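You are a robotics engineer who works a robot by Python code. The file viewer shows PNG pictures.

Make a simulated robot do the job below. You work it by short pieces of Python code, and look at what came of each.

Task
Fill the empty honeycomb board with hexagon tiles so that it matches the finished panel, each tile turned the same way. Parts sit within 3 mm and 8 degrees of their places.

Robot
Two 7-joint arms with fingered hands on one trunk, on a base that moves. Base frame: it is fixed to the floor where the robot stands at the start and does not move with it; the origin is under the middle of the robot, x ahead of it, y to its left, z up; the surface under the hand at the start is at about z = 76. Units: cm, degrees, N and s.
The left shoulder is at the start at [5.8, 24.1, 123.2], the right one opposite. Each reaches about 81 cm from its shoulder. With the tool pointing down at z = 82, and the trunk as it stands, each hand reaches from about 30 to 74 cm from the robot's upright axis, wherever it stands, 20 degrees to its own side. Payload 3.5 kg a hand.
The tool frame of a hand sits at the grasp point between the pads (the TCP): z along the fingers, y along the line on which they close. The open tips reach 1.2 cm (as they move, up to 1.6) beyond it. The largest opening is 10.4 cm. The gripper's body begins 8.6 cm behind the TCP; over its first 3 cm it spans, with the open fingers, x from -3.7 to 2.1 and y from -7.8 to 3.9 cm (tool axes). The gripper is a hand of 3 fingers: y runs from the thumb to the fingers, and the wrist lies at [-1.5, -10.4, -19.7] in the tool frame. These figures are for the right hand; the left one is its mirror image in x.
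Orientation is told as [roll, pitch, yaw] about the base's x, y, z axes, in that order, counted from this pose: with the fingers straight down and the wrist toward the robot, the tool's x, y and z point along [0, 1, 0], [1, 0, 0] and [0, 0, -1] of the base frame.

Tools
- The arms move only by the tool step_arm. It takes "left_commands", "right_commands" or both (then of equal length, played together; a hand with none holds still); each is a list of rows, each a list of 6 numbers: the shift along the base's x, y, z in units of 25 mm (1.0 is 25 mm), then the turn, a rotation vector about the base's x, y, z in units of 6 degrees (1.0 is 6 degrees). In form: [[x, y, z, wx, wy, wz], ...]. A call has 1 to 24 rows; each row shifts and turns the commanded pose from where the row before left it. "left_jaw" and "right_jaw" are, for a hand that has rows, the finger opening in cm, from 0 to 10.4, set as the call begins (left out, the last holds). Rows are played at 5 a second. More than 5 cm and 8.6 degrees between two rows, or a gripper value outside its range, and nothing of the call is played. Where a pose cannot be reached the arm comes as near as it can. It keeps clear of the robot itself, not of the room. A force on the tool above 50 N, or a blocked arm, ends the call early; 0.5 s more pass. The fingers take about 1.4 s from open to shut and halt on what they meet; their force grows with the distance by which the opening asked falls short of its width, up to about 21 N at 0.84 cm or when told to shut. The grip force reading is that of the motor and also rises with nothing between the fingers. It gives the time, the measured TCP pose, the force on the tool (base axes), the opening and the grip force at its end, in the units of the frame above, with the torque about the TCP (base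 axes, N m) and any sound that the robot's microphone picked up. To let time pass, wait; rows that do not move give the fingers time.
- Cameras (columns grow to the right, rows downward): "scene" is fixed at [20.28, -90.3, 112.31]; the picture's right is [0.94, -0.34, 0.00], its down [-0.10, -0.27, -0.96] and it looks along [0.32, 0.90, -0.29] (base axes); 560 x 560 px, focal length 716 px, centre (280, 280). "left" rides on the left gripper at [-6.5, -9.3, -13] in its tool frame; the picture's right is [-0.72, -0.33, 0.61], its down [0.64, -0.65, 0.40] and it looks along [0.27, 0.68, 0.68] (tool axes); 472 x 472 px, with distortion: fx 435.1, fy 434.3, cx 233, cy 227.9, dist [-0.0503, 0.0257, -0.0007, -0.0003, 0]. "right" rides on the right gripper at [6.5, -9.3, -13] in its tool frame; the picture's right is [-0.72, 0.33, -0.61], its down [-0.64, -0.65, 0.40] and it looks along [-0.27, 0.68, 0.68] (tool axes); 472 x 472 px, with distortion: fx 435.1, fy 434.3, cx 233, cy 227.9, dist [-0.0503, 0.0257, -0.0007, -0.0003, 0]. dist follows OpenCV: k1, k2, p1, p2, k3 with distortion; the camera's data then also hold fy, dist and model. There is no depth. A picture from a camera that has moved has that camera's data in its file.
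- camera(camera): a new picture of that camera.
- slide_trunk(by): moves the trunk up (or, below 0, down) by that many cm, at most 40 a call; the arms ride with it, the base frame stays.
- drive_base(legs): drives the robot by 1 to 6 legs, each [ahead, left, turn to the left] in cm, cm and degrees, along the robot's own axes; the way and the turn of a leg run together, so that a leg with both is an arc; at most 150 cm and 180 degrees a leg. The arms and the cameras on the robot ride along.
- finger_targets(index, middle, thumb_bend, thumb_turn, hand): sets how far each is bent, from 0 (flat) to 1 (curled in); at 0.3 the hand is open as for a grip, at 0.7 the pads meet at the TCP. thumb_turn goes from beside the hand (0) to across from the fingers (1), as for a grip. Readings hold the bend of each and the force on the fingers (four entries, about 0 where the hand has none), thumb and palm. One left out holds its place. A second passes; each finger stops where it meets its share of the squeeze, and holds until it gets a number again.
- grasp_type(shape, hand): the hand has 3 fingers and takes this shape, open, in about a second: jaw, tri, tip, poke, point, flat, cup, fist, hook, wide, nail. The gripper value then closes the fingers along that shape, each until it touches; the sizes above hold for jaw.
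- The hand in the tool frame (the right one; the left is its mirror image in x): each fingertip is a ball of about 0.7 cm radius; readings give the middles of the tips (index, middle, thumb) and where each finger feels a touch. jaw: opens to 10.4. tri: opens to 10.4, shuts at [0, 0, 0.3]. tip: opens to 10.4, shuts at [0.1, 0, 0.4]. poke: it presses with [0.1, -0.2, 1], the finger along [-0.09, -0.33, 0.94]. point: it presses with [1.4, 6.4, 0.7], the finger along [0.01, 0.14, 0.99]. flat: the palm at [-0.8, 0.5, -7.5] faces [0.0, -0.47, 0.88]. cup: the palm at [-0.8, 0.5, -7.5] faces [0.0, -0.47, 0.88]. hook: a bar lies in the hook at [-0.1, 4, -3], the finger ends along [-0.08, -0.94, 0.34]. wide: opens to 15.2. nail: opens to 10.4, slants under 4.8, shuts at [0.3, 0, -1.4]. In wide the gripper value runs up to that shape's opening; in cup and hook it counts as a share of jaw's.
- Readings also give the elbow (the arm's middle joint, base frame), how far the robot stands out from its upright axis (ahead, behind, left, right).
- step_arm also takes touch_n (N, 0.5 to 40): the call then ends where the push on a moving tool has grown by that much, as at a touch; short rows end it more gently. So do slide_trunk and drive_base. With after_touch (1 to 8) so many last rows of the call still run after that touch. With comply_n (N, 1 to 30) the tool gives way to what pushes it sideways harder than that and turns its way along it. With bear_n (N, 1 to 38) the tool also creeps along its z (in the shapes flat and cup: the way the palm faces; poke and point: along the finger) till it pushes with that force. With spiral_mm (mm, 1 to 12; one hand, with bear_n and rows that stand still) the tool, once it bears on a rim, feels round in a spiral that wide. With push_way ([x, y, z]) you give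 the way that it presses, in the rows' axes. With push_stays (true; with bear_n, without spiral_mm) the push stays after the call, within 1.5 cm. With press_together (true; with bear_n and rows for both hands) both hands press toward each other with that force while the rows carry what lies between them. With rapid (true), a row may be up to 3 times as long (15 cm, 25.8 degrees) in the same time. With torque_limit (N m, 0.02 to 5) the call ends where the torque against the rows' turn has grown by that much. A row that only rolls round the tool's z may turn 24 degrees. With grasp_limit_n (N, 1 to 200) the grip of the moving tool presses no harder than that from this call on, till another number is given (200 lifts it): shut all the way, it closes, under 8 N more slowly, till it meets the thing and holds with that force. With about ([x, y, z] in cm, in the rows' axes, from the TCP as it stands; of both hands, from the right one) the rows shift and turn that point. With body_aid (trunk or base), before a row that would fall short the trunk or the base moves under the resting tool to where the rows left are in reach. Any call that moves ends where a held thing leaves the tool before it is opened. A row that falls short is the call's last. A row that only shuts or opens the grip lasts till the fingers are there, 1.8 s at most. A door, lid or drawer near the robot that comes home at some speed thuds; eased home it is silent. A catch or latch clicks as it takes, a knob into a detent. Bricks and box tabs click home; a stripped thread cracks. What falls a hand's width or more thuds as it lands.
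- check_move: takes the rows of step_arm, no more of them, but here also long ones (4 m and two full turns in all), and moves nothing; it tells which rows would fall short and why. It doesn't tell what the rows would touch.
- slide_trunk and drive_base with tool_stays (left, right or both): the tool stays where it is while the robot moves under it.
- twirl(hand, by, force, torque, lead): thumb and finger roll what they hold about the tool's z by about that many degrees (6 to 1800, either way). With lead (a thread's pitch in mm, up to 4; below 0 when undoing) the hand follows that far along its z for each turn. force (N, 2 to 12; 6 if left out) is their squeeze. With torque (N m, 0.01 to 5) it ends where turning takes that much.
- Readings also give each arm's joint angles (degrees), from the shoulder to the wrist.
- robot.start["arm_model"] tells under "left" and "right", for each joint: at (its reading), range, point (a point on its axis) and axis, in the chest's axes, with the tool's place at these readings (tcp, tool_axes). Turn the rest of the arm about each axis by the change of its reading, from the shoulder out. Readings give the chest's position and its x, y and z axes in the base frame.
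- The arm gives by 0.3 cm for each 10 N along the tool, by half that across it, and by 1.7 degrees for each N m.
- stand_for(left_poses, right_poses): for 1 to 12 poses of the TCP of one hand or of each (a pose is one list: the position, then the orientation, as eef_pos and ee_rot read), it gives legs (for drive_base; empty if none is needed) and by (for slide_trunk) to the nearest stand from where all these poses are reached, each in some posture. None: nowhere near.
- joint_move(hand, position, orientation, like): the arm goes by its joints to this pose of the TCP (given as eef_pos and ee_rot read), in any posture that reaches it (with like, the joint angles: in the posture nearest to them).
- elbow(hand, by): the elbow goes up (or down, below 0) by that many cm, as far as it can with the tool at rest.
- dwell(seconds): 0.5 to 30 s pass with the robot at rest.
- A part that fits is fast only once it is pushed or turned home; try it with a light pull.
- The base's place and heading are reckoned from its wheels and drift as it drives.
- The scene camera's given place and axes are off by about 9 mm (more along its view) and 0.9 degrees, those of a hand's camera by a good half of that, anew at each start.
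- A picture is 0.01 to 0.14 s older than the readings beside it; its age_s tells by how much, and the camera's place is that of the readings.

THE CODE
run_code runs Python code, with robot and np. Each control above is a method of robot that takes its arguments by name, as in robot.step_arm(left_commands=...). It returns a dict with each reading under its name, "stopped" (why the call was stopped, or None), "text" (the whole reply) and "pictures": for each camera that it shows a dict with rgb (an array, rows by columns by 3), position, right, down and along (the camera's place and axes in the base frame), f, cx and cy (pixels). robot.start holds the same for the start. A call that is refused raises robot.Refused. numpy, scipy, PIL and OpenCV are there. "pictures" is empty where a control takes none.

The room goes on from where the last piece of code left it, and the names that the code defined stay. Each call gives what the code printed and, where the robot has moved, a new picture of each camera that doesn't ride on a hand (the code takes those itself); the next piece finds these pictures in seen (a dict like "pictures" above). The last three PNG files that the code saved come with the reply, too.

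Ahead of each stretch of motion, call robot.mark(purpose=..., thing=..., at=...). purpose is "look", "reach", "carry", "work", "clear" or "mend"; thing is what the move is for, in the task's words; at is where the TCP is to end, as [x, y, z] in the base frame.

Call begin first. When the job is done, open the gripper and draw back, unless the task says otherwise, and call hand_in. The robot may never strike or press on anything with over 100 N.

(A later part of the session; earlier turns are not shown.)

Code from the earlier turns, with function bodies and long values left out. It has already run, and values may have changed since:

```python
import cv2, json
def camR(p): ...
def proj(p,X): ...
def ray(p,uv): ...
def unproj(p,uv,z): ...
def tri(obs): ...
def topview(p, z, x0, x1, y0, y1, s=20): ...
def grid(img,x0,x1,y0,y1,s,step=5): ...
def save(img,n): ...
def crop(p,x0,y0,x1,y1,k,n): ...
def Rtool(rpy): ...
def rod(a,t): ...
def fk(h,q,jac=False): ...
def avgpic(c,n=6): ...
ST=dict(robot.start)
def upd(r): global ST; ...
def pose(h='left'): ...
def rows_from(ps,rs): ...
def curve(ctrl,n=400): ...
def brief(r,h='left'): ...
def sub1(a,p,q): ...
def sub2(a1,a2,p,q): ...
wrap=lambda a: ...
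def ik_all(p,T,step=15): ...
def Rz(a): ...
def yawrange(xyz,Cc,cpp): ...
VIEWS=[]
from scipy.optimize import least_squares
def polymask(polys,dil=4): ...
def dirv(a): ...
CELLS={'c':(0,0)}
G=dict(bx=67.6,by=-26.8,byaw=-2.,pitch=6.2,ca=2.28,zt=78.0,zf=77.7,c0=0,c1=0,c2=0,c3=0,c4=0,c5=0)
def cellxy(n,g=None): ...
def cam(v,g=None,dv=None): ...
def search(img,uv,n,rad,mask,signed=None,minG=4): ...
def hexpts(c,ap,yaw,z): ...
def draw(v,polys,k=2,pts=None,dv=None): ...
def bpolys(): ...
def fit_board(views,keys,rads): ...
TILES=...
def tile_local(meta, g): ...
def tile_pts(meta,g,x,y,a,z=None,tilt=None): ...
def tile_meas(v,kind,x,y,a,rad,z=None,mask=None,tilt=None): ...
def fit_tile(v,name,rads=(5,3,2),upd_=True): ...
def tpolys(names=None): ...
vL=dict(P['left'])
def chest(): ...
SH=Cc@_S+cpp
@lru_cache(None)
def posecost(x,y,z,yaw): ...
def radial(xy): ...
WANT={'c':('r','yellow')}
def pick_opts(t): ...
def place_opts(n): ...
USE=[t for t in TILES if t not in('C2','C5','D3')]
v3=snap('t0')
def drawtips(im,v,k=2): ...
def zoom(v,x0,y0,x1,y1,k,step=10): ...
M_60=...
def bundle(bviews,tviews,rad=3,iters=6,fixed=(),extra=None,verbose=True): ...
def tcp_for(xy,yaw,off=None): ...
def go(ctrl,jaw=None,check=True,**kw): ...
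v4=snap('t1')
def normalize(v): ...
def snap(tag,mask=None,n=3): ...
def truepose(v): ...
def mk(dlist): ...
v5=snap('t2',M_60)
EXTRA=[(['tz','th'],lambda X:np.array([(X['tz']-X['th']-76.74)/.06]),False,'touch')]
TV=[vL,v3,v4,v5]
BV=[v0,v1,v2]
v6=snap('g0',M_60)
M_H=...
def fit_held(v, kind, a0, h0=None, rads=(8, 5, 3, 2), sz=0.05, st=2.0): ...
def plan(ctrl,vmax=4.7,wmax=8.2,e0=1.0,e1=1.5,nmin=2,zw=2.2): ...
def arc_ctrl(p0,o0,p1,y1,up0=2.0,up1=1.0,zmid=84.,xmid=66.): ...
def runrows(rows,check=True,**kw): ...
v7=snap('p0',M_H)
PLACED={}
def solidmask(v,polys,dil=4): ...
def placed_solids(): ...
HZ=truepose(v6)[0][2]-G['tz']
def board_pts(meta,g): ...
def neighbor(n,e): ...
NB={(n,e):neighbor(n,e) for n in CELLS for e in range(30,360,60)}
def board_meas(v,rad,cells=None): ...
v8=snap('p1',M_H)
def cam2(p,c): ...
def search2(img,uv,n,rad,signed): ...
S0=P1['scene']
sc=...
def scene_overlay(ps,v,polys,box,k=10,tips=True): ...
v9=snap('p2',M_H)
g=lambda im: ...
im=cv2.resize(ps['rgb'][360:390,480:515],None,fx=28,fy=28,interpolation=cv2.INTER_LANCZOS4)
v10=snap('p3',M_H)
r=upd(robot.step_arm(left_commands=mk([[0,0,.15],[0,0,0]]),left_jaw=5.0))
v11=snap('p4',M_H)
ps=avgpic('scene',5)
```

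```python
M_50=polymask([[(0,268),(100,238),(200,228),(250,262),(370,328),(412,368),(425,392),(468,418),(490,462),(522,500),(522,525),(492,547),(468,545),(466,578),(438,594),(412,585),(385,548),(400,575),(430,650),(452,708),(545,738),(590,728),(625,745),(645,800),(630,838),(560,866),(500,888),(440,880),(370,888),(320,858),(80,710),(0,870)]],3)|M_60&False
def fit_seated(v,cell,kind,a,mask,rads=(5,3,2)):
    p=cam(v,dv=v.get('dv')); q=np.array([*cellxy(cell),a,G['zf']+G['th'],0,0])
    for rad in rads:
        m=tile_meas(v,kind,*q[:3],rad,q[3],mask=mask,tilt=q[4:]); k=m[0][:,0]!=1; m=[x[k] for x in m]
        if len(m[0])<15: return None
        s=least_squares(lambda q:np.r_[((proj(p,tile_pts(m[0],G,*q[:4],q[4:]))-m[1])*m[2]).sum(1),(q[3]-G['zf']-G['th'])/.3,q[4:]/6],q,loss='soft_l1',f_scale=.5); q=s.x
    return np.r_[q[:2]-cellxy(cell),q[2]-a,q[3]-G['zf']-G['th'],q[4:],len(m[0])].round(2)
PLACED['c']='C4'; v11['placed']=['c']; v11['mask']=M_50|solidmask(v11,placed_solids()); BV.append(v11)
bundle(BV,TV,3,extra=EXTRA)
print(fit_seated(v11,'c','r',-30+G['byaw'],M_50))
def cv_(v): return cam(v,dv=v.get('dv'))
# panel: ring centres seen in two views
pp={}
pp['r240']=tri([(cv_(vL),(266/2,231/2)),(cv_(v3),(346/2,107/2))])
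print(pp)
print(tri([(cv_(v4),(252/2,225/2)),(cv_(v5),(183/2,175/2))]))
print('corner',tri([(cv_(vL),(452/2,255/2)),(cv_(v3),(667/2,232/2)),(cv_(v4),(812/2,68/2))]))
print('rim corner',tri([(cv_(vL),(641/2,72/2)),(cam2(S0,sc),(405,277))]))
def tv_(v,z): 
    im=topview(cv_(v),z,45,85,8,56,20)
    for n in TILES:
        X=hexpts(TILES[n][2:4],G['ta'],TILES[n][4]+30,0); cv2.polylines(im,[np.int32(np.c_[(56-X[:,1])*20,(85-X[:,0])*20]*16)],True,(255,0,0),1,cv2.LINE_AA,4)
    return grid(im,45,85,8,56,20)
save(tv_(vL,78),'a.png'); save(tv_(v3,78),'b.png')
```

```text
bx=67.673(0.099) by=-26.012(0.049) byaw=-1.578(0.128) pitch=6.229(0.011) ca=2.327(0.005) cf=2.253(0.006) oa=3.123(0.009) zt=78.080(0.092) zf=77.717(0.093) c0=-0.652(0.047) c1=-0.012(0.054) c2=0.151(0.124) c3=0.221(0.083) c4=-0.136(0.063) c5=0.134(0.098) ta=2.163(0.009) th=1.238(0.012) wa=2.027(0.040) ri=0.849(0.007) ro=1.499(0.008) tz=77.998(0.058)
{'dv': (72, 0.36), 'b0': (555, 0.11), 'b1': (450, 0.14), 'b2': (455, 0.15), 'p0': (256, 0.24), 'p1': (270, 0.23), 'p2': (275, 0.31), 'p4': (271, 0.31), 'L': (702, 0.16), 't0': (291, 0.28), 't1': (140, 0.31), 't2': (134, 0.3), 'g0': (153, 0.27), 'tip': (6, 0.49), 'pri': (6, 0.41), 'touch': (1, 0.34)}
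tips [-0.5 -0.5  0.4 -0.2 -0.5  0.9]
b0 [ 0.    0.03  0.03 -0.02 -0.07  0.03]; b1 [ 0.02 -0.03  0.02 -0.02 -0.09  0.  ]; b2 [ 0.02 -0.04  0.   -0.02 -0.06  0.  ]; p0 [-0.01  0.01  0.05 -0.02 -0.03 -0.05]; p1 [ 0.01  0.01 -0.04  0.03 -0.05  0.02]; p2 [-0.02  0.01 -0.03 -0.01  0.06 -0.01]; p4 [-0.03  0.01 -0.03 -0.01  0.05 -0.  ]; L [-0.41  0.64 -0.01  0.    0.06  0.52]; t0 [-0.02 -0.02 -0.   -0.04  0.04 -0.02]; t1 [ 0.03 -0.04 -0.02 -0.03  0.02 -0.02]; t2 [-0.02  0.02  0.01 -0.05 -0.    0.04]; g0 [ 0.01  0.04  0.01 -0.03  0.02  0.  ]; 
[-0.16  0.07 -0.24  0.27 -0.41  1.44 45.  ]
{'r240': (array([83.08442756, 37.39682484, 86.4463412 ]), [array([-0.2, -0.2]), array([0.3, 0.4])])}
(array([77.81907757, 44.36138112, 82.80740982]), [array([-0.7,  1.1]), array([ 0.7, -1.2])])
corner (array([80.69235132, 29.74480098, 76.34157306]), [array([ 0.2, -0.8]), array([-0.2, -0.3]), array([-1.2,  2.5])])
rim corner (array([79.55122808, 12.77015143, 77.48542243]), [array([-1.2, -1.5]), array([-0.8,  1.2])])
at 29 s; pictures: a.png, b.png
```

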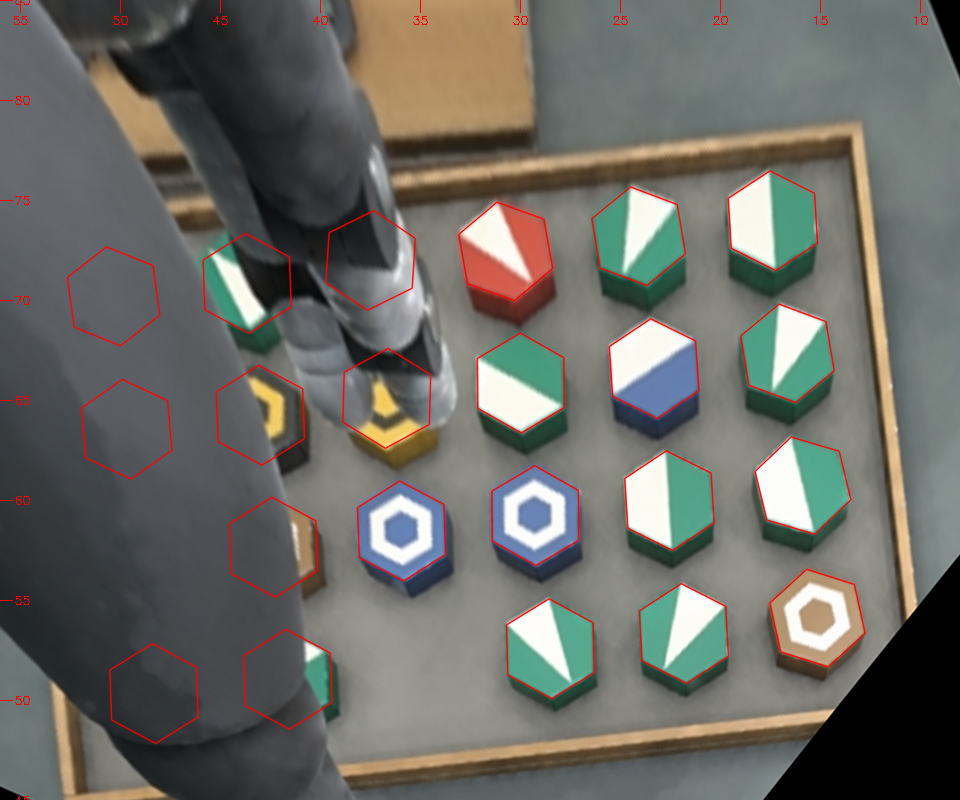

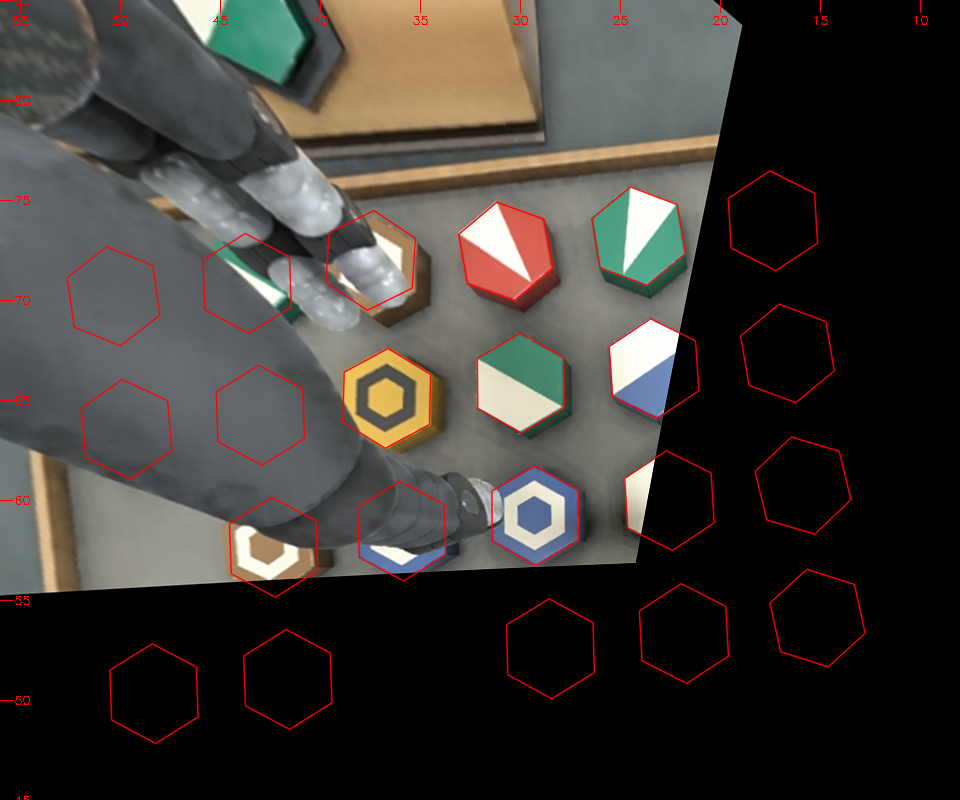

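```python
import random, math
known=['A1','A2','A3','B1','B2','B3','B4','C1','C2','C3','D1','D2','D3','C4']
ij=lambda n:[ord(n[0])-65,int(n[1])-1,1]
Ag=np.linalg.lstsq(np.array([ij(n) for n in known],float),np.array([TILES[n][2:4] for n in known]),rcond=None)[0]
print(Ag.round(3),np.abs(np.array([ij(n) for n in known])@Ag-np.array([TILES[n][2:4] for n in known])).max())
for n in ['A5','A6','B5','C5','C6','D5','D6']: TILES[n][2:4]=list(np.array(ij(n))@Ag)
print('C6',fit_tile(v4,'C6',(6,4,2),False),fit_tile(v5,'C6',(6,4,2),False),'B5',fit_tile(v3,'B5',(6,4,2),False))
ex=Ag[0]/np.linalg.norm(Ag[0]); ey=Ag[1]/np.linalg.norm(Ag[1]); tc=np.array([1.5,2.5,1])@Ag; hx=1.5*np.linalg.norm(Ag[0])+4.3; hy=2.5*np.linalg.norm(Ag[1])+4.3
FOOT=np.array([[-.75,3.42],[.9,3.42],[-.15,-3.25]])
def clear_to(t,yaw):
    x,y=TILES[t][2:4]; F=np.array([x,y])+FOOT@Rtool([0,0,yaw])[:2,:2].T; o={}
    for n in TILES:
        if n==t: continue
        X=np.float32(hexpts(TILES[n][2:4],2.17,TILES[n][4]+30,0)[:,:2])
        d=min(-cv2.pointPolygonTest(X,(float(f[0]),float(f[1])),True) for f in F)-.8
        if d<.6: o[n]=d
    o['rim']=min((hx-np.abs((F-tc)@ex)).min(),(hy-np.abs((F-tc)@ey)).min())-.8+.15
    return o
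def target_dir(n): return CELLS[n][1]+180+G['byaw']
def options():
    O={}
    PO={t:pick_opts(t) for t in USE if t not in PLACED.values()}
    for n in CELLS:
        if n in PLACED: continue
        QO=place_opts(n)
        for t in PO:
            if tuple(TILES[t][:2])!=WANT[n]: continue
            for y1,c1 in PO[t].items():
                for y2,c2 in QO.items():
                    if c1>50 or c2>50: continue
                    if WANT[n][0]!='r' and abs(wrap(TILES[t][4]+y2-y1-target_dir(n)))>5: continue
                    c=c1+c2+max(0,abs(y2-y1)-110)/50+abs(y2-y1+60)/300
                    c+=max(0,abs(y1-radial(TILES[t][2:4])+10)-60)/40+max(0,abs(y2-radial(cellxy(n))+15)-55)/40
                    if t in('D4','D5','D6') and y1<60: c+=2.5
                    e=int(round((y2-G['byaw']-30)/60)*60+30)%360
                    O.setdefault((n,t),[]).append((c,y1,y2,clear_to(t,y1),NB[n,e],NB[n,(e+180)%360]))
    return O
def evalseq(seq,O,detail=False):
    filled=set(PLACED); gone=set(PLACED.values()); tot=0; out=[]; prev=ST['left_ee_rot'][2]
    for n,t in seq:
        best=None
        for c,y1,y2,cl,nf,nt in O.get((n,t),[]):
            m=min(d for k,d in cl.items() if k not in gone)
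            cc=c+3*(nf in filled)+.4*(nt in filled)+max(0,.4-m)*4+max(0,abs(y1-prev)-130)/60
            if best is None or cc<best[0]: best=(cc,y1,y2,m,nf in filled,nt in filled)
        if best is None: best=(50,0,0,0,0,0)
        tot+=best[0]; prev=best[2]; filled.add(n); gone.add(t); out.append((n,t)+best)
    return out if detail else tot
def anneal(O,seq=None,iters=60000,seed=0,T0=1.5):
    rnd=random.Random(seed)
    if seq is None:
        free=[t for t in USE if t not in PLACED.values()]; seq=[]
        for n in sorted([n for n in CELLS if n not in PLACED],key=lambda n:cellxy(n)@dirv(328)):
            t=next(t for t in free if tuple(TILES[t][:2])==WANT[n]); free.remove(t); seq.append((n,t))
    cur=evalseq(seq,O); best=(cur,seq)
    if len(seq)<2: return best
    for it in range(iters):
        T=T0*(1-it/iters)**2+.01; s=list(seq); i,j=rnd.sample(range(len(s)),2)
        if rnd.random()<.5: s.insert(j,s.pop(i))
        else:
            js=[k for k in range(len(s)) if k!=i and WANT[s[k][0]]==WANT[s[i][0]]]
            if not js: continue
            j=rnd.choice(js); s[i],s[j]=(s[i][0],s[j][1]),(s[j][0],s[i][1])
        c=evalseq(s,O)
        if c<cur or rnd.random()<math.exp((cur-c)/T):
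            seq,cur=s,c
            if c<best[0]: best=(c,s)
    return best
O=options()
res=[anneal(O,seed=s,iters=40000) for s in range(2)]; print([round(r_[0],2) for r_ in res]); SEQ=min(res)[1]
for e in evalseq(SEQ,O,True): print(e[0],e[1],'cost %.1f y1 %.0f y2 %.0f clear %.2f'%e[2:6],e[6:])
```

```text
[[ 6.622  0.749]
 [-0.754  6.682]
 [54.112 15.141]] 0.025066411459235383
C6 (np.float64(63.5772845303117), np.float64(50.03683643951253), np.float64(-76.64047541982451), 21, np.float64(0.1707611479024648)) (np.float64(63.59195169189466), np.float64(49.99111935095135), np.float64(-76.60992670180279), 23, np.float64(0.3334589639503881)) B5 None
[np.float64(25.2), np.float64(24.9)]
r180 A6 cost 0.6 y1 32 y2 -92 clear 0.79 (False, False)
h150 B2 cost 3.2 y1 -26 y2 -152 clear 0.46 (False, False)
r120 B5 cost 0.4 y1 -28 y2 -92 clear 0.55 (False, False)
h210 D1 cost 0.8 y1 33 y2 -32 clear 0.26 (False, False)
h90 A5 cost 0.5 y1 32 y2 -92 clear 0.79 (False, False)
w150 C1 cost 2.7 y1 -80 y2 -92 clear 0.21 (False, True)
h330 C3 cost 0.2 y1 -29 y2 -32 clear 0.51 (False, False)
h270 B1 cost 1.3 y1 -16 y2 -32 clear 0.60 (False, False)
w330 D6 cost 3.4 y1 98 y2 -92 clear 0.21 (False, False)
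r240 A1 cost 2.2 y1 -18 y2 -92 clear 0.62 (False, False)
w210 A3 cost 3.0 y1 -28 y2 -32 clear 0.88 (False, True)
w270 D5 cost 1.1 y1 92 y2 -32 clear 0.35 (False, True)
h30 C6 cost 0.0 y1 35 y2 -32 clear 1.22 (False, False)
r300 B4 cost 0.4 y1 32 y2 -32 clear 7.45 (False, True)
r60 B3 cost 0.7 y1 90 y2 28 clear 9.78 (False, False)
w90 D2 cost 0.7 y1 39 y2 -32 clear 0.38 (False, True)
w30 A2 cost 3.0 y1 93 y2 -32 clear 2.94 (False, True)
r0 D4 cost 0.8 y1 86 y2 -32 clear 0.56 (False, True)
at 29 s; pictures: none, as the robot has not moved
```

```python
TILES['C6'][4]=-76.6
MEASURED=set(known+['D4','C6']); W=4.9; GOFF=np.array([.15,0.]); HG=.17
M_49=cv2.dilate((M_50|polymask([[(470,430),(520,490),(515,530),(440,585),(400,560)],[(560,735),(630,745),(650,800),(635,845),(520,890)]],1)).astype(np.uint8),np.ones((3,3),np.uint8))>0
def gn(f,x,nrob,iters=6,c=.8):
    x=np.array(x,float)
    for it in range(iters):
        r0=f(x); J=np.stack([(f(x+1e-4*e)-r0)/1e-4 for e in np.eye(len(x))],1)
        w=np.ones(len(r0)); w[:nrob]=1/(1+(r0[:nrob]/c)**2)
        A=J.T@(J*w[:,None])+1e-6*np.eye(len(x)); x-=np.linalg.solve(A,J.T@(w*r0))
    return x,f(x),np.sqrt(np.diag(np.linalg.inv(A)))
SDV=np.array([.06,.06,.05,.1,.1,.1])
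def intray(): return [n for n in TILES if n not in PLACED.values() and n!=HELD]
HELD=None
def loc_tray(v,verbose=True):
    p=cam(v); names=[]
    for n in intray():
        uv=proj(p,[*TILES[n][2:4],G['tz']])
        if uv.min()>-30 and uv.max()<500: names.append(n)
    v['dv']=np.zeros(6); cur={}
    for n in names:
        k,_,x,y,a=TILES[n]; best=None
        for da in ((0,) if n in MEASURED else (-9,0,9)):
            TILES[n][4]=a+da; f_=fit_tile(v,n,(7,4,2.5),False)
            if f_ and (best is None or f_[3]/(f_[4]+.3)>best[3]/(best[4]+.3)): best=f_
        TILES[n][4]=a
        if best and best[3]>=25 and best[4]<.7 and np.hypot(best[0]-x,best[1]-y)<.6: cur[n]=best[:3]
    names=list(cur); ms=[tile_meas(v,TILES[n][0],*cur[n],2.5) for n in names]
    pri=np.array([TILES[n][2:] for n in names]).ravel(); sg=np.array([[.06,.06,1.5] if n in MEASURED else [.1,.1,20] for n in names]).ravel()
    def f(x):
        p=cam(v,dv=x[:6])
        return np.concatenate([((proj(p,tile_pts(m[0],G,*x[6+3*i:9+3*i]))-m[1])*m[2]).sum(1) for i,m in enumerate(ms)]+[(x[6:]-pri)/sg,x[:6]/SDV])
    nr=sum(len(m[0]) for m in ms)
    x,r_,sd=gn(f,np.r_[np.zeros(6),np.array([cur[n] for n in names]).ravel()],nr); v['dv']=x[:6]; v['seen']={}
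    for i,n in enumerate(names):
        v['seen'][n]=np.r_[x[6+3*i:9+3*i]-TILES[n][2:],len(ms[i][0])].round(2); TILES[n][2:]=list(x[6+3*i:9+3*i]); MEASURED.add(n)
    v['tm']=[m[1] for m in ms]
    if verbose: print(' dv',x[:6].round(2),'res %.2f'%np.median(np.abs(r_[:nr])),{k:list(map(float,a)) for k,a in v['seen'].items()})
def arc_ctrl(p0,o0,p1,y1,zmid=83.5,xmid=65.):
    p0=np.array(p0,float);p1=np.array(p1,float); c=[np.r_[p0,o0],np.r_[p0+[0,0,1],o0],np.r_[p0+[0,0,3],o0]]
    for f in(.15,.5,.85):
        m=p0+(p1-p0)*f; m[2]=zmid if f==.5 else zmid-.4
        yy=m[1]-SH[1]
        if abs(yy)<26: m[0]=max(m[0],SH[0]+np.sqrt(max((xmid-SH[0])**2-yy*yy,0)))
        c.append(np.r_[m,0,0,o0[2]+(y1-o0[2])*(f-.05)/.9])
    return c+[np.r_[p1+[0,0,2.],0,0,y1],np.r_[p1+[0,0,.7],0,0,y1],np.r_[p1,0,0,y1]]
def near(a,ref,per=60): return ref+(a-ref+per/2)%per-per/2
def tname(t): return {'r':'ring','w':'wedge','h':'half-white'}[TILES[t][0]].join([TILES[t][1]+' ',' hexagon tile'])
def arc_rows(p1,y1):
    tp,to=truepose(VIEWS[-1]); err=None
    for kw in [{},dict(xmid=69.),dict(xmid=69.,zmid=82.5),dict(xmid=72.,zmid=82.5),dict(xmid=62.)]:
        rows,q=plan(arc_ctrl(tp,to,p1,y1,**kw))
        if len(rows)>24: rows,q=plan(arc_ctrl(tp,to,p1,y1,**kw),vmax=4.95,wmax=8.5,zw=1.8)
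        tx=robot.check_move(left_commands=rows[:24])['text']
        if tx.startswith('every row'): return rows,q
        err=err or tx
    raise RuntimeError(err)
def reach(t,y1):
    y1=near(TILES[t][4],y1); c=tcp_for(TILES[t][2:4],y1)
    rows,q=arc_rows([*c,G['tz']+1.85],y1)
    robot.mark(purpose='reach',thing=tname(t),at=[float(c[0]),float(c[1]),float(G['tz']+HG)])
    r=runrows(rows,False,left_jaw=W); print('reach',t,len(rows),end=' '); brief(r)
    v=snap('r'+t,M_49); loc_tray(v); return v
def showtray(v,name='a.png'): save(drawtips(draw(v,tpolys(intray()),pts=np.concatenate(v['tm']),dv=v['dv']),v),name)
PLAN=evalseq(SEQ,O,True)
cell,t,_,y1,y2=PLAN[0][:5]
v=reach(t,y1); showtray(v); print(ST['left_fingertips'])
```

```text
reach A6 21 t 35.3 stop None pos [50.29, 48.39, 79.84] rot [-0.4, -0.2, 32.2] F [-0.3, -0.3, 0.4] w 4.95 gf 0.0 elb [20.83, 24.8, 98.51] q [-46.5, 11.9, 90.2, 88.0, 62.4, -58.6, -7.9]
 dv [ 0.11  0.03 -0.01  0.03 -0.02 -0.01] res 0.30 {'A6': [-0.02, -0.06, 4.61, 59.0], 'B5': [-0.02, -0.03, 4.11, 69.0], 'C5': [-0.01, -0.01, -2.54, 67.0], 'C6': [-0.06, -0.01, 0.76, 51.0], 'D6': [-0.08, 0.02, 5.89, 47.0]}
[[-0.58, 3.18, 0.4], [1.06, 3.18, 0.39], [-0.02, -3.19, 0.34]]
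at 35 s; pictures: scene, a.png
```

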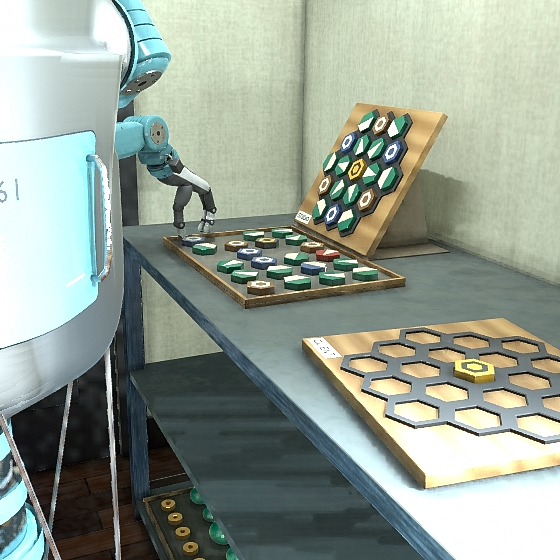

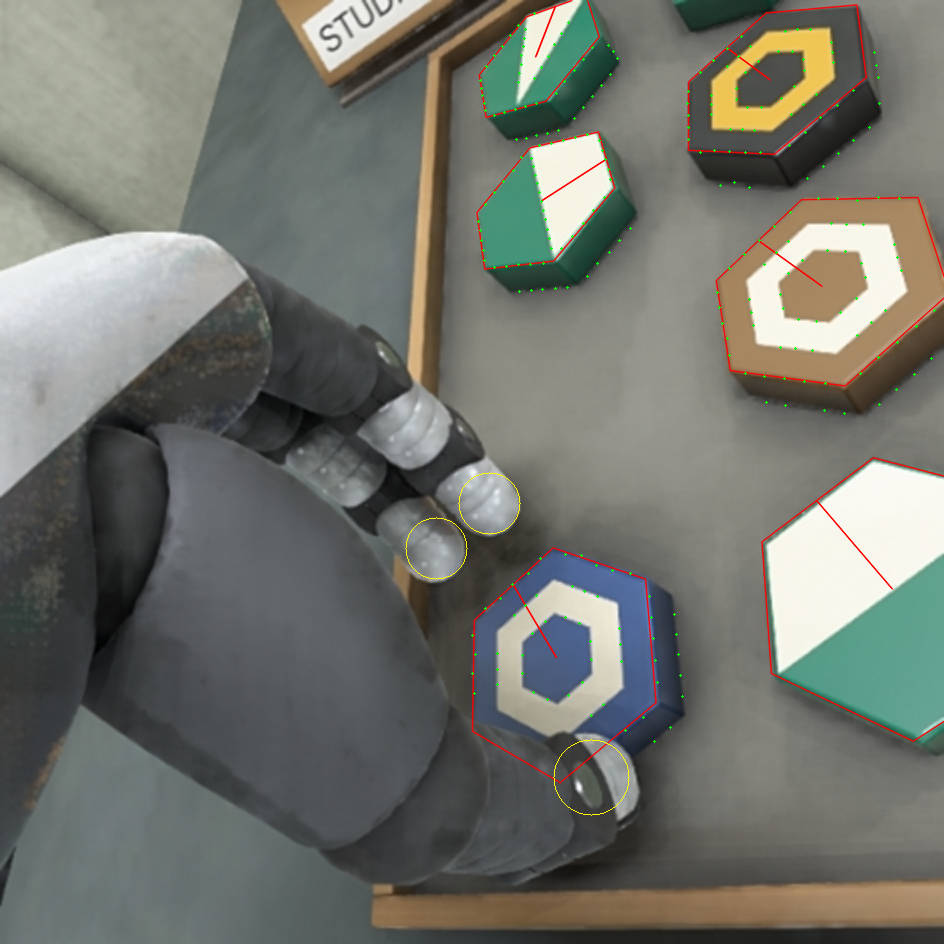

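```python
def grasp(t):
    global HELD,HZ,HP
    v=VIEWS[-1]; tp,to=truepose(v); assert t in v['seen'],'tile not seen'
    y1=near(TILES[t][4],to[2]); c=tcp_for(TILES[t][2:4],y1); d=c-tp[:2]; dz=tp[2]-(G['tz']+HG); dy=y1-to[2]
    assert np.linalg.norm(d)<.9 and abs(dy)<16,(d,dy)
    big=np.linalg.norm(d)>.25 or abs(dy)>3
    if big: dl=[[d[0]*.6,d[1]*.6,-.1,-to[0]*.6,-to[1]*.6,dy*.6][:6],[d[0]*.4,d[1]*.4,-.2,-to[0]*.4,-to[1]*.4,dy*.4]]; dz-=.3
    else: dl=[[d[0],d[1],-.35,-to[0],-to[1],dy]]; dz-=.35
    if abs(dy)>13: dl=[[x/2 for x in dl[0]]]*2+dl[1:]
    dl+=[[0,0,-dz*f] for f in(.35,.35,.3)]
    r=upd(robot.step_arm(left_commands=mk(dl),touch_n=4))
    if r['stopped']: brief(r); print(r.get('left_touch')); snap('x',M_49); raise RuntimeError('touch on the way down')
    r=upd(robot.step_arm(left_commands=mk([[0,0,0]]),left_jaw=0,grasp_limit_n=6))
    print(' grasp corr',d.round(2),round(dy,1),'t',r['t'],'w',r['left_grip_width'],'F',r['left_force'],r['left_finger forces'],r.get('left_touch'))
    HELD=t; v=snap('g'+t,M_H)
    v['mask']=M_H|solidmask(v,[np.r_[hexpts(TILES[t][2:4],2.3,y1+30,G['tz']),hexpts(TILES[t][2:4],2.3,y1+30,G['tz']-1.25)]])
    try: loc_tray(v,False)
    except Exception as e: v['dv']=np.zeros(6); v['seen']={}
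    v['mask']=M_H; tp,to=truepose(v); HZ=tp[2]-G['tz']; a0=round((TILES[t][4]-y1)/60)*60
    h=fit_held(v,TILES[t][0],a0,[.15,-.1,HZ,0,0,0],rads=(6,4,2.5,2),sz=.02,st=.5); HP=dict(h=h,a0=a0)
    moved={k:list(map(float,a)) for k,a in v['seen'].items() if np.hypot(a[0],a[1])>.1}
    print(' held',h.round(2),v['held']['n'],round(v['held']['med'],2),'moved',moved)
    assert 3.7<r['left_grip_width']<4.45 and v['held']['med']<.6 and np.hypot(h[0]-.15,h[1]+.1)<.4 and abs(h[3])<7,'odd grasp'
    return v
def heldzoom(v,extra=[],k=4): return draw(v,v['held']['poly'][:1]+extra,k=k,pts=v['held']['pts'],dv=v.get('dv'))[215*k:415*k,180*k:360*k]
v=grasp(t); save(heldzoom(v),'a.png')
```

```text
grasp corr [-0.03 -0.01] 4.5 t 37.9 w 4.14 F [-0.3, 0.1, -0.1] [3.3, 2.0, 0.0, 0.0, 5.2, 0.0] [[-0.55, 2.24, 0.26], [1.21, 2.18, 0.43], [-0.05, -2.16, 0.27]]
 held [ 0.09 -0.05  0.15  0.6   0.12  0.04] 49 0.17 moved {}
at 38 s; pictures: scene, a.png
```

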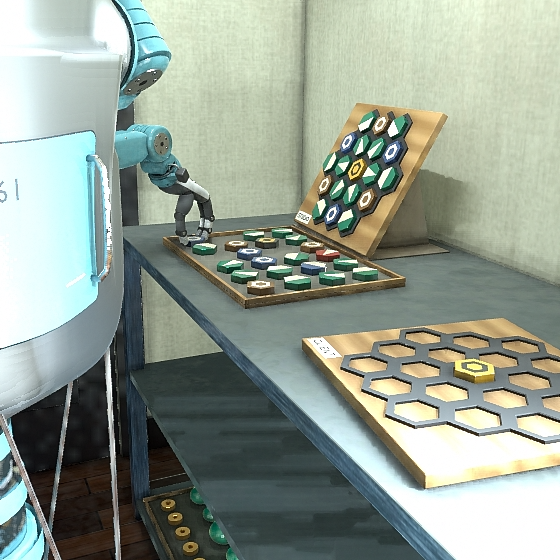

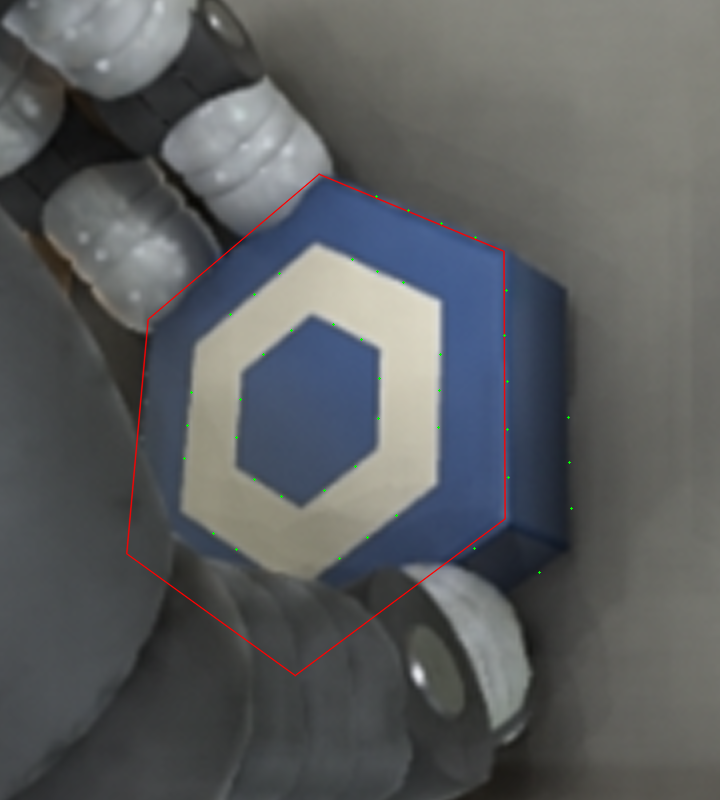

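```python
SEAT={'c':np.array([*cellxy('c'),-30+G['byaw']])}
def solid(n): return np.r_[hexpts(cellxy(n),G['ta']+.1,G['byaw'],G['zt']),hexpts(cellxy(n),G['ta']+.1,G['byaw'],G['zt']+.95)]
def edges_for(v,meta,rad,mask,signed):
    p=cam(v,dv=v.get('dv')); meta=np.array(meta,float); X=board_pts(meta,G); uv=proj(p,X)
    tg=proj(p,X+.05*np.c_[dirv(meta[:,2]+G['byaw']+90),0*X[:,0]])-uv; out=proj(p,X+.05*np.c_[dirv(meta[:,2]+G['byaw']),0*X[:,0]])-uv
    n=np.stack([-tg[:,1],tg[:,0]],1); n/=np.linalg.norm(n,axis=1)[:,None]+1e-9; n*=np.sign((n*out).sum(1))[:,None]
    m,ok,b=search(v['rgb'],uv,n,rad,mask,signed=signed,minG=4); return meta[ok],m[ok],n[ok]
def loc_board(v,hand,rads=(7,4,2.5),verbose=True):
    v['placed']=list(PLACED); v.setdefault('dv',np.zeros(6))
    for rad in rads:
        base=hand|(solidmask(v,[np.concatenate(v['held']['poly'])]) if 'held' in v else False)
        sm={n:solidmask(v,[solid(n)],3) for n in PLACED}; allm=base.copy()
        for n in sm: allm|=sm[n]
        v['mask']=allm; ms=[board_meas(v,rad)]; p=cam(v,dv=v['dv']); nrim=0
        if rad<=4:
          for n in PLACED:
            uv=proj(p,[*cellxy(n),G['zt']])
            if uv.min()<-80 or uv.max()>550: continue
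            meta=[]
            for e in range(30,360,60):
                nn=dirv(e+G['byaw']); d=p['position']-np.r_[cellxy(n)+G['ca']*nn,G['zt']]
                if d[:2]@nn/np.linalg.norm(d)>.25: meta+=[(*CELLS[n],e,t_,1) for t_ in(-.6,-.3,0,.3,.6)]
            mk_=base.copy()
            for m in sm:
                if m!=n: mk_|=sm[m]
            if meta: ms.append(edges_for(v,meta,min(rad,2.5),mk_,None)); nrim+=len(ms[-1][0])
        m=[np.concatenate([a[i] for a in ms]) for i in range(3)]; v['bm']=m; X=board_pts(m[0],G)
        wt=np.r_[np.ones(len(m[0])-nrim),np.full(nrim,.5)]
        f=lambda x:np.r_[((proj(cam(v,dv=x),X)-m[1])*m[2]).sum(1)*wt,x/SDV*.6]
        v['dv'],r_,sd=gn(f,v['dv'],len(X),c=max(.8,rad/3))
    v['sd']=sd
    if verbose: print(' dv',v['dv'].round(2),'sd',sd[:3].round(3),'n',len(X),nrim,'res %.2f'%np.median(np.abs(r_[:len(X)])))
def held_world(v,h):
    tp,to=truepose(v); X=tp+Rtool(to)@h[:3]; return X,to[2]+HP['a0']+h[3]
def look_board(tag,verbose=True):
    v=snap(tag,M_H); kind=TILES[HELD][0]
    h2=fit_held(v,kind,HP['a0'],HP['h'],rads=(3,2),sz=.01,st=.4); n,med=v['held']['n'],v['held']['med']
    loc_board(v,M_H,verbose=verbose); m_=v['mask']; v['mask']=M_H; h2=fit_held(v,kind,HP['a0'],h2,rads=(2,),sz=.01,st=.4); v['mask']=m_
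    v['h']=h2 if (np.hypot(*(h2[:2]-HP['h'][:2]))>.08 and v['held']['med']<.5) else (h2+HP['h'])/2
    if verbose: print(' in hand',h2.round(2),v['held']['n'],round(v['held']['med'],2))
    return v
ZHOV=2.2
def carry(cell,y2):
    h=HP['h']; y2=near(30+G['byaw'],y2)-h[3]; c=tcp_for(cellxy(cell),y2,h)
    if WANT[cell][0]!='r': assert abs(wrap(y2+HP['a0']+h[3]-target_dir(cell)))<2,'wrong turn'
    assert tuple(TILES[HELD][:2])==WANT[cell]
    rows,q=arc_rows([*c,G['zt']+ZHOV],y2)
    robot.mark(purpose='carry',thing=tname(HELD),at=[float(c[0]),float(c[1]),float(G['zt']+1.25)])
    r=runrows(rows,False); print('carry',cell,len(rows),end=' '); brief(r); assert not r['stopped']
    return look_board('h'+cell)
def offset(v,cell):
    X,a=held_world(v,v['h']); return cellxy(cell)-X[:2],near(30+G['byaw'],a)-a,X[2]-G['th']-G['zt']
def showboard(v,name='a.png'): save(draw(v,(v['held']['poly'][:1] if 'held' in v else [])+bpolys(),pts=v['bm'][1],dv=v['dv']),name)
v=carry(cell,y2); print(offset(v,cell)); showboard(v)
```

```text
carry r180 21 t 42.4 stop None pos [56.92, -25.89, 80.4] rot [0.2, -0.2, -92.1] F [0.3, 0.2, -0.8] w 4.06 gf 5.3 elb [51.72, 10.7, 92.77] q [24.0, 42.5, -20.4, 118.7, 55.9, -73.4, -13.3]
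 dv [-0.04  0.14 -0.05 -0.08 -0.1   0.12] sd [0.014 0.018 0.029] n 93 4 res 0.28
 in hand [ 0.05 -0.01  0.18  0.51 -0.05  0.03] 27 0.43
(array([-0.08652098, -0.03110089]), np.float64(-0.21045376198364352), np.float64(0.8700469890613505))
at 42 s; pictures: scene, a.png
```

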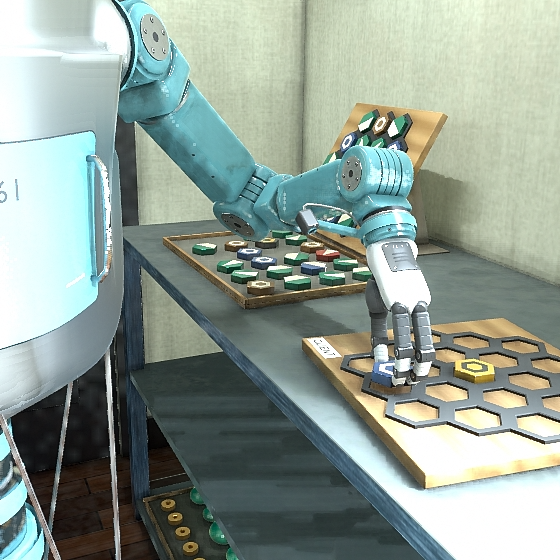

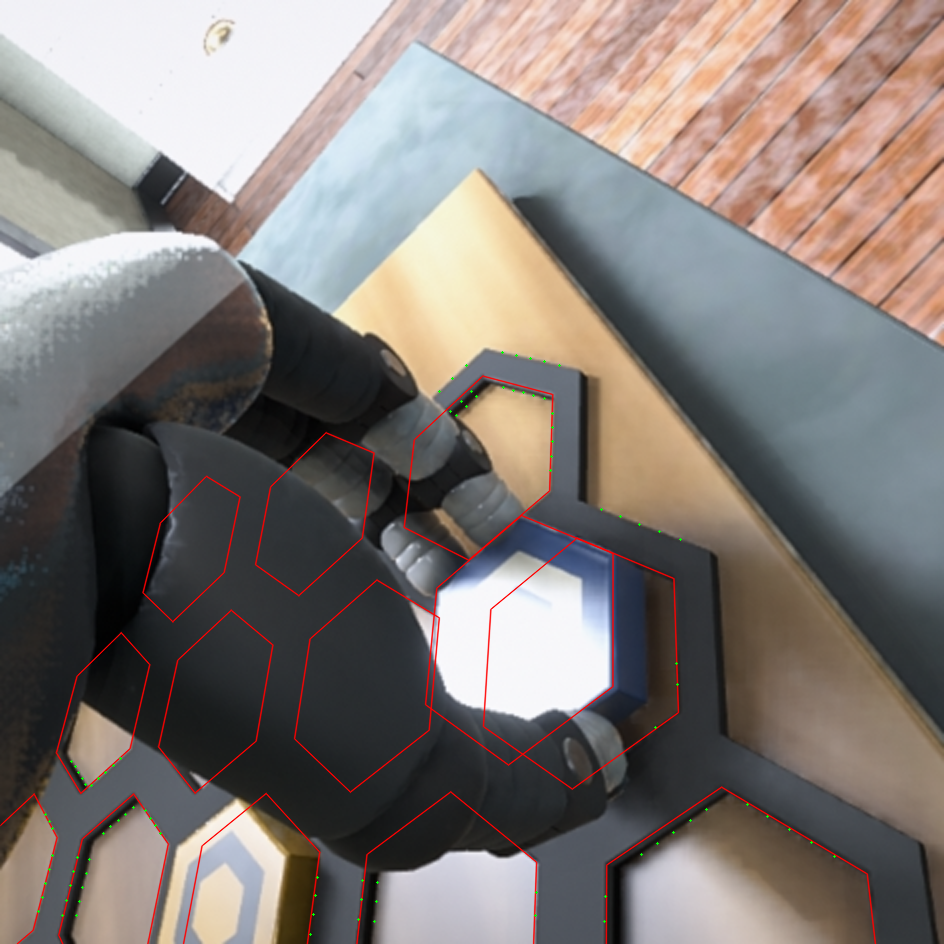

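```python
def look_board(tag,verbose=True):
    v=snap(tag,M_H); kind=TILES[HELD][0]
    h2=fit_held(v,kind,HP['a0'],HP['h'],rads=(3,2),sz=.01,st=.4)
    loc_board(v,M_H,verbose=verbose); m_=v['mask']; v['mask']=M_H; h2=fit_held(v,kind,HP['a0'],h2,rads=(2,),sz=.01,st=.4); v['mask']=m_
    good=v['held']['n']>=.75*HP.get('n',45) and v['held']['med']<.35
    v['h']=(h2 if np.hypot(*(h2[:2]-HP['h'][:2]))>.1 else (h2+HP['h'])/2) if good else HP['h']
    if verbose: print(' in hand',h2.round(2),v['held']['n'],round(v['held']['med'],2),good)
    return v
def insert(cell):
    v=VIEWS[-1]; tp,to=truepose(v); d,dy,ht=offset(v,cell); assert np.linalg.norm(d)<.6 and abs(dy)<5,(d,dy)
    free=max(ht-.12,0)
    dl=[[d[0],d[1],-free*.35,-to[0],-to[1],dy],[0,0,-free*.35],[0,0,-free*.3]]+[[0,0,-.12]]*6
    r=upd(robot.step_arm(left_commands=mk(dl),touch_n=2.5))
    print(' insert corr',d.round(2),round(dy,1),'t',r['t'],(r['stopped'] or 'no stop')[:17],'F',r['left_force'],r['left_finger forces'],r.get('left_touch'))
    v=look_board('i'+cell); d,dy,ht=offset(v,cell); print(' left over',d.round(2),round(dy,1),'underside over rim %.2f'%ht,'tcp over rim %.2f'%(truepose(v)[0][2]-G['zt']))
    return v,d,dy,ht
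v['h']=HP['h']; print(offset(v,cell))
v,d,dy,ht=insert(cell)
save(g(heldzoom(v,bpolys(),5)),'a.png')
def scenezoom(cell,name='b.png',w=45,k=11):
    ps=avgpic('scene',3); u=proj(cam2(ps,sc),[*cellxy(cell),G['zt']+.5]).round().astype(int); x0=min(u[0]-w,560-2*w); 
    crop(ps,x0,u[1]-28,x0+2*w,u[1]+28,k,name)
scenezoom(cell)
```

```text
(array([-0.10543726, -0.04832374]), np.float64(-0.252662812894755), np.float64(0.8843568492443836))
 insert corr [-0.11 -0.05] -0.3 t 44.4 stopped in row 7  F [1.1, 0.6, 0.9] [3.4, 1.8, 0.0, 0.1, 5.4, 0.0] [[-0.57, 2.19, 0.45], [1.1, 2.25, 0.37], [-0.1, -2.22, 0.27]]
 dv [-0.03 -0.   -0.03 -0.06 -0.03  0.14] sd [0.013 0.021 0.027] n 83 4 res 0.29
 in hand [ 0.1   0.03  0.18 -3.68  0.03 -0.38] 16 0.48 False
 left over [ 0.08 -0.06] 0.2 underside over rim -0.11 tcp over rim 1.28
at 44 s; pictures: scene, a.png, b.png
```

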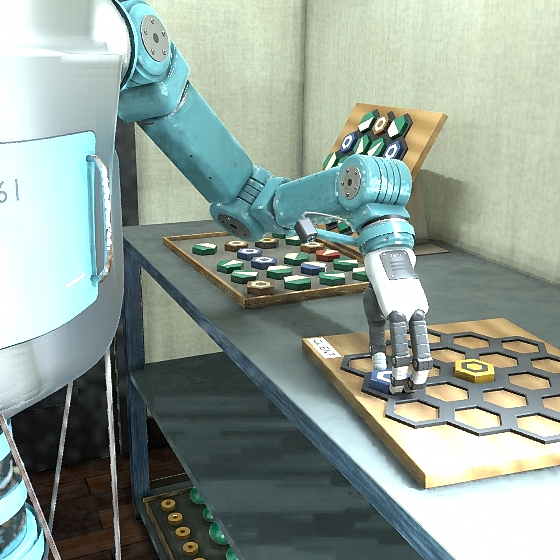

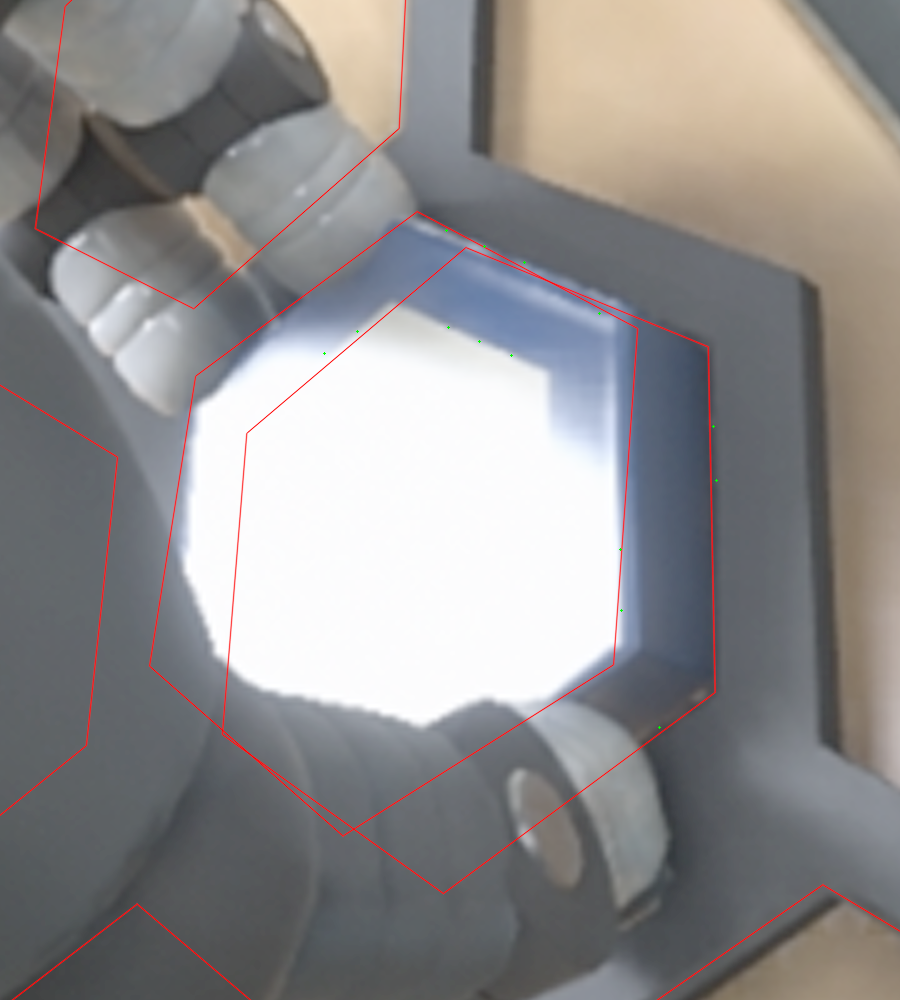

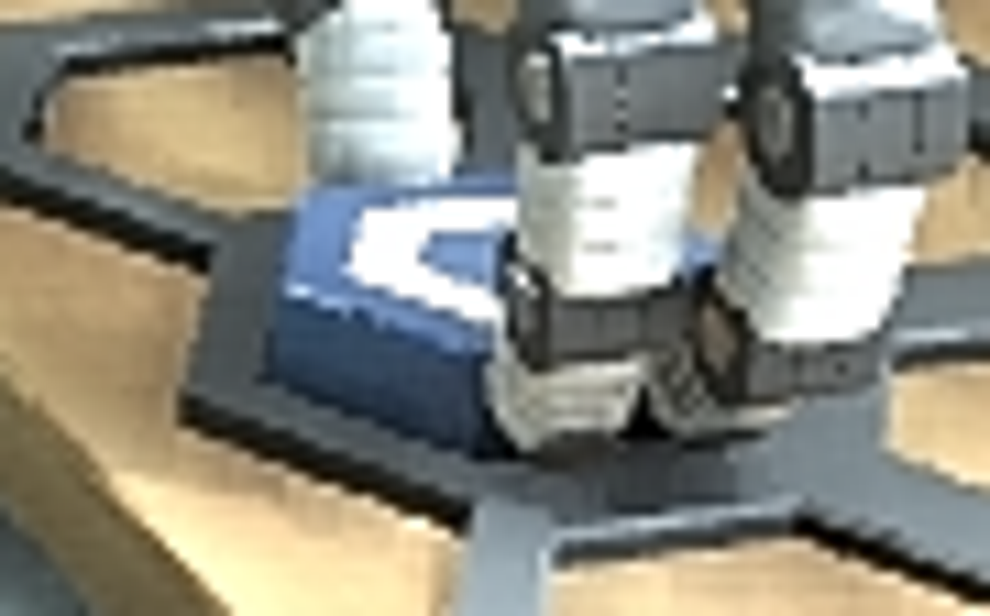

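```python
def release(cell):
    global HELD
    t=HELD; tp,to=truepose(VIEWS[-1]); Xh,a=held_world(VIEWS[-1],HP['h']); a=near(30+G['byaw'],a)
    robot.mark(purpose='clear',thing=tname(t),at=[float(tp[0]),float(tp[1]),float(tp[2]+2)])
    r=upd(robot.step_arm(left_commands=mk([[0,0,0]]),left_jaw=W))
    PLACED[cell]=t; HELD=None; v=snap('o'+cell,M_49); loc_board(v,M_49,verbose=False)
    print(' open t',r['t'],'w',r['left_grip_width'],'F',r['left_force'],r['left_finger forces'],r.get('left_touch'),'seated',fit_seated(v,cell,TILES[t][0],a,M_49))
    return v
vi=v; v=release(cell)
save(np.hstack([zoom(x,200,235,340,410,4,20) for x in (vi,v)]),'a.png'); scenezoom(cell)
for x in VIEWS:
    if x['tag'] in('hr180','ir180'): BV.append(x)
vA=[x for x in VIEWS if x['tag']=='rA6'][0]; vA['tiles']=list(vA['seen']); TV.append(vA)
for x in (v3,v4,v5,v6): x['tiles']=[n for n in x['tiles'] if n!='D4']
bundle(BV,TV,2.5,extra=EXTRA)
```

```text
open t 45.5 w 4.75 F [0.9, -0.1, 0.3] [0.0, 0.0, 0.0, 0.1, 0.1, 0.0] None seated [-0.13  0.03 -0.42  0.15  1.3   1.66 29.  ]
bx=67.628(0.041) by=-26.046(0.035) byaw=-1.557(0.115) pitch=6.225(0.011) ca=2.330(0.005) cf=2.252(0.006) oa=3.118(0.009) zt=78.129(0.067) zf=77.761(0.068) c0=-0.603(0.039) c1=-0.056(0.038) c2=0.114(0.057) c3=0.246(0.075) c4=-0.068(0.057) c5=0.161(0.087) ta=2.164(0.008) th=1.246(0.011) wa=2.032(0.039) ri=0.847(0.006) ro=1.502(0.006) tz=78.020(0.051)
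{'dv': (90, 0.34), 'b0': (556, 0.12), 'b1': (450, 0.14), 'b2': (454, 0.14), 'p0': (248, 0.2), 'p1': (265, 0.21), 'p2': (262, 0.26), 'p4': (259, 0.24), 'hr180': (88, 0.26), 'ir180': (80, 0.25), 'L': (711, 0.16), 't0': (291, 0.28), 't1': (139, 0.3), 't2': (132, 0.33), 'g0': (84, 0.28), 'rA6': (296, 0.29), 'tip': (6, 0.51), 'pri': (6, 0.39), 'touch': (1, 0.55)}
tips [-0.9 -0.   0.1  0.2 -0.8  1.1]
b0 [ 0.    0.02  0.03 -0.03 -0.04 -0.  ]; b1 [ 0.02 -0.04  0.03 -0.02 -0.06 -0.02]; b2 [ 0.02 -0.05  0.01 -0.02 -0.03 -0.02]; p0 [-0.    0.01  0.05 -0.02 -0.03 -0.06]; p1 [ 0.02  0.02 -0.03  0.03 -0.04  0.  ]; p2 [-0.02  0.01 -0.03 -0.01  0.05 -0.01]; p4 [-0.02  0.01 -0.02 -0.01  0.05 -0.01]; hr180 [-0.01  0.07 -0.03 -0.02 -0.06  0.08]; ir180 [-0.01 -0.04 -0.   -0.02  0.02  0.05]; L [-0.4   0.61 -0.   -0.    0.07  0.52]; t0 [-0.02 -0.03 -0.   -0.05  0.04 -0.02]; t1 [ 0.03 -0.04 -0.01 -0.03  0.02 -0.02]; t2 [-0.01  0.02  0.01 -0.05 -0.    0.04]; g0 [ 0.01  0.04  0.02 -0.03  0.01  0.  ]; rA6 [ 0.    0.   -0.03  0.02  0.02 -0.  ];
at 46 s; pictures: scene, a.png, b.png
```

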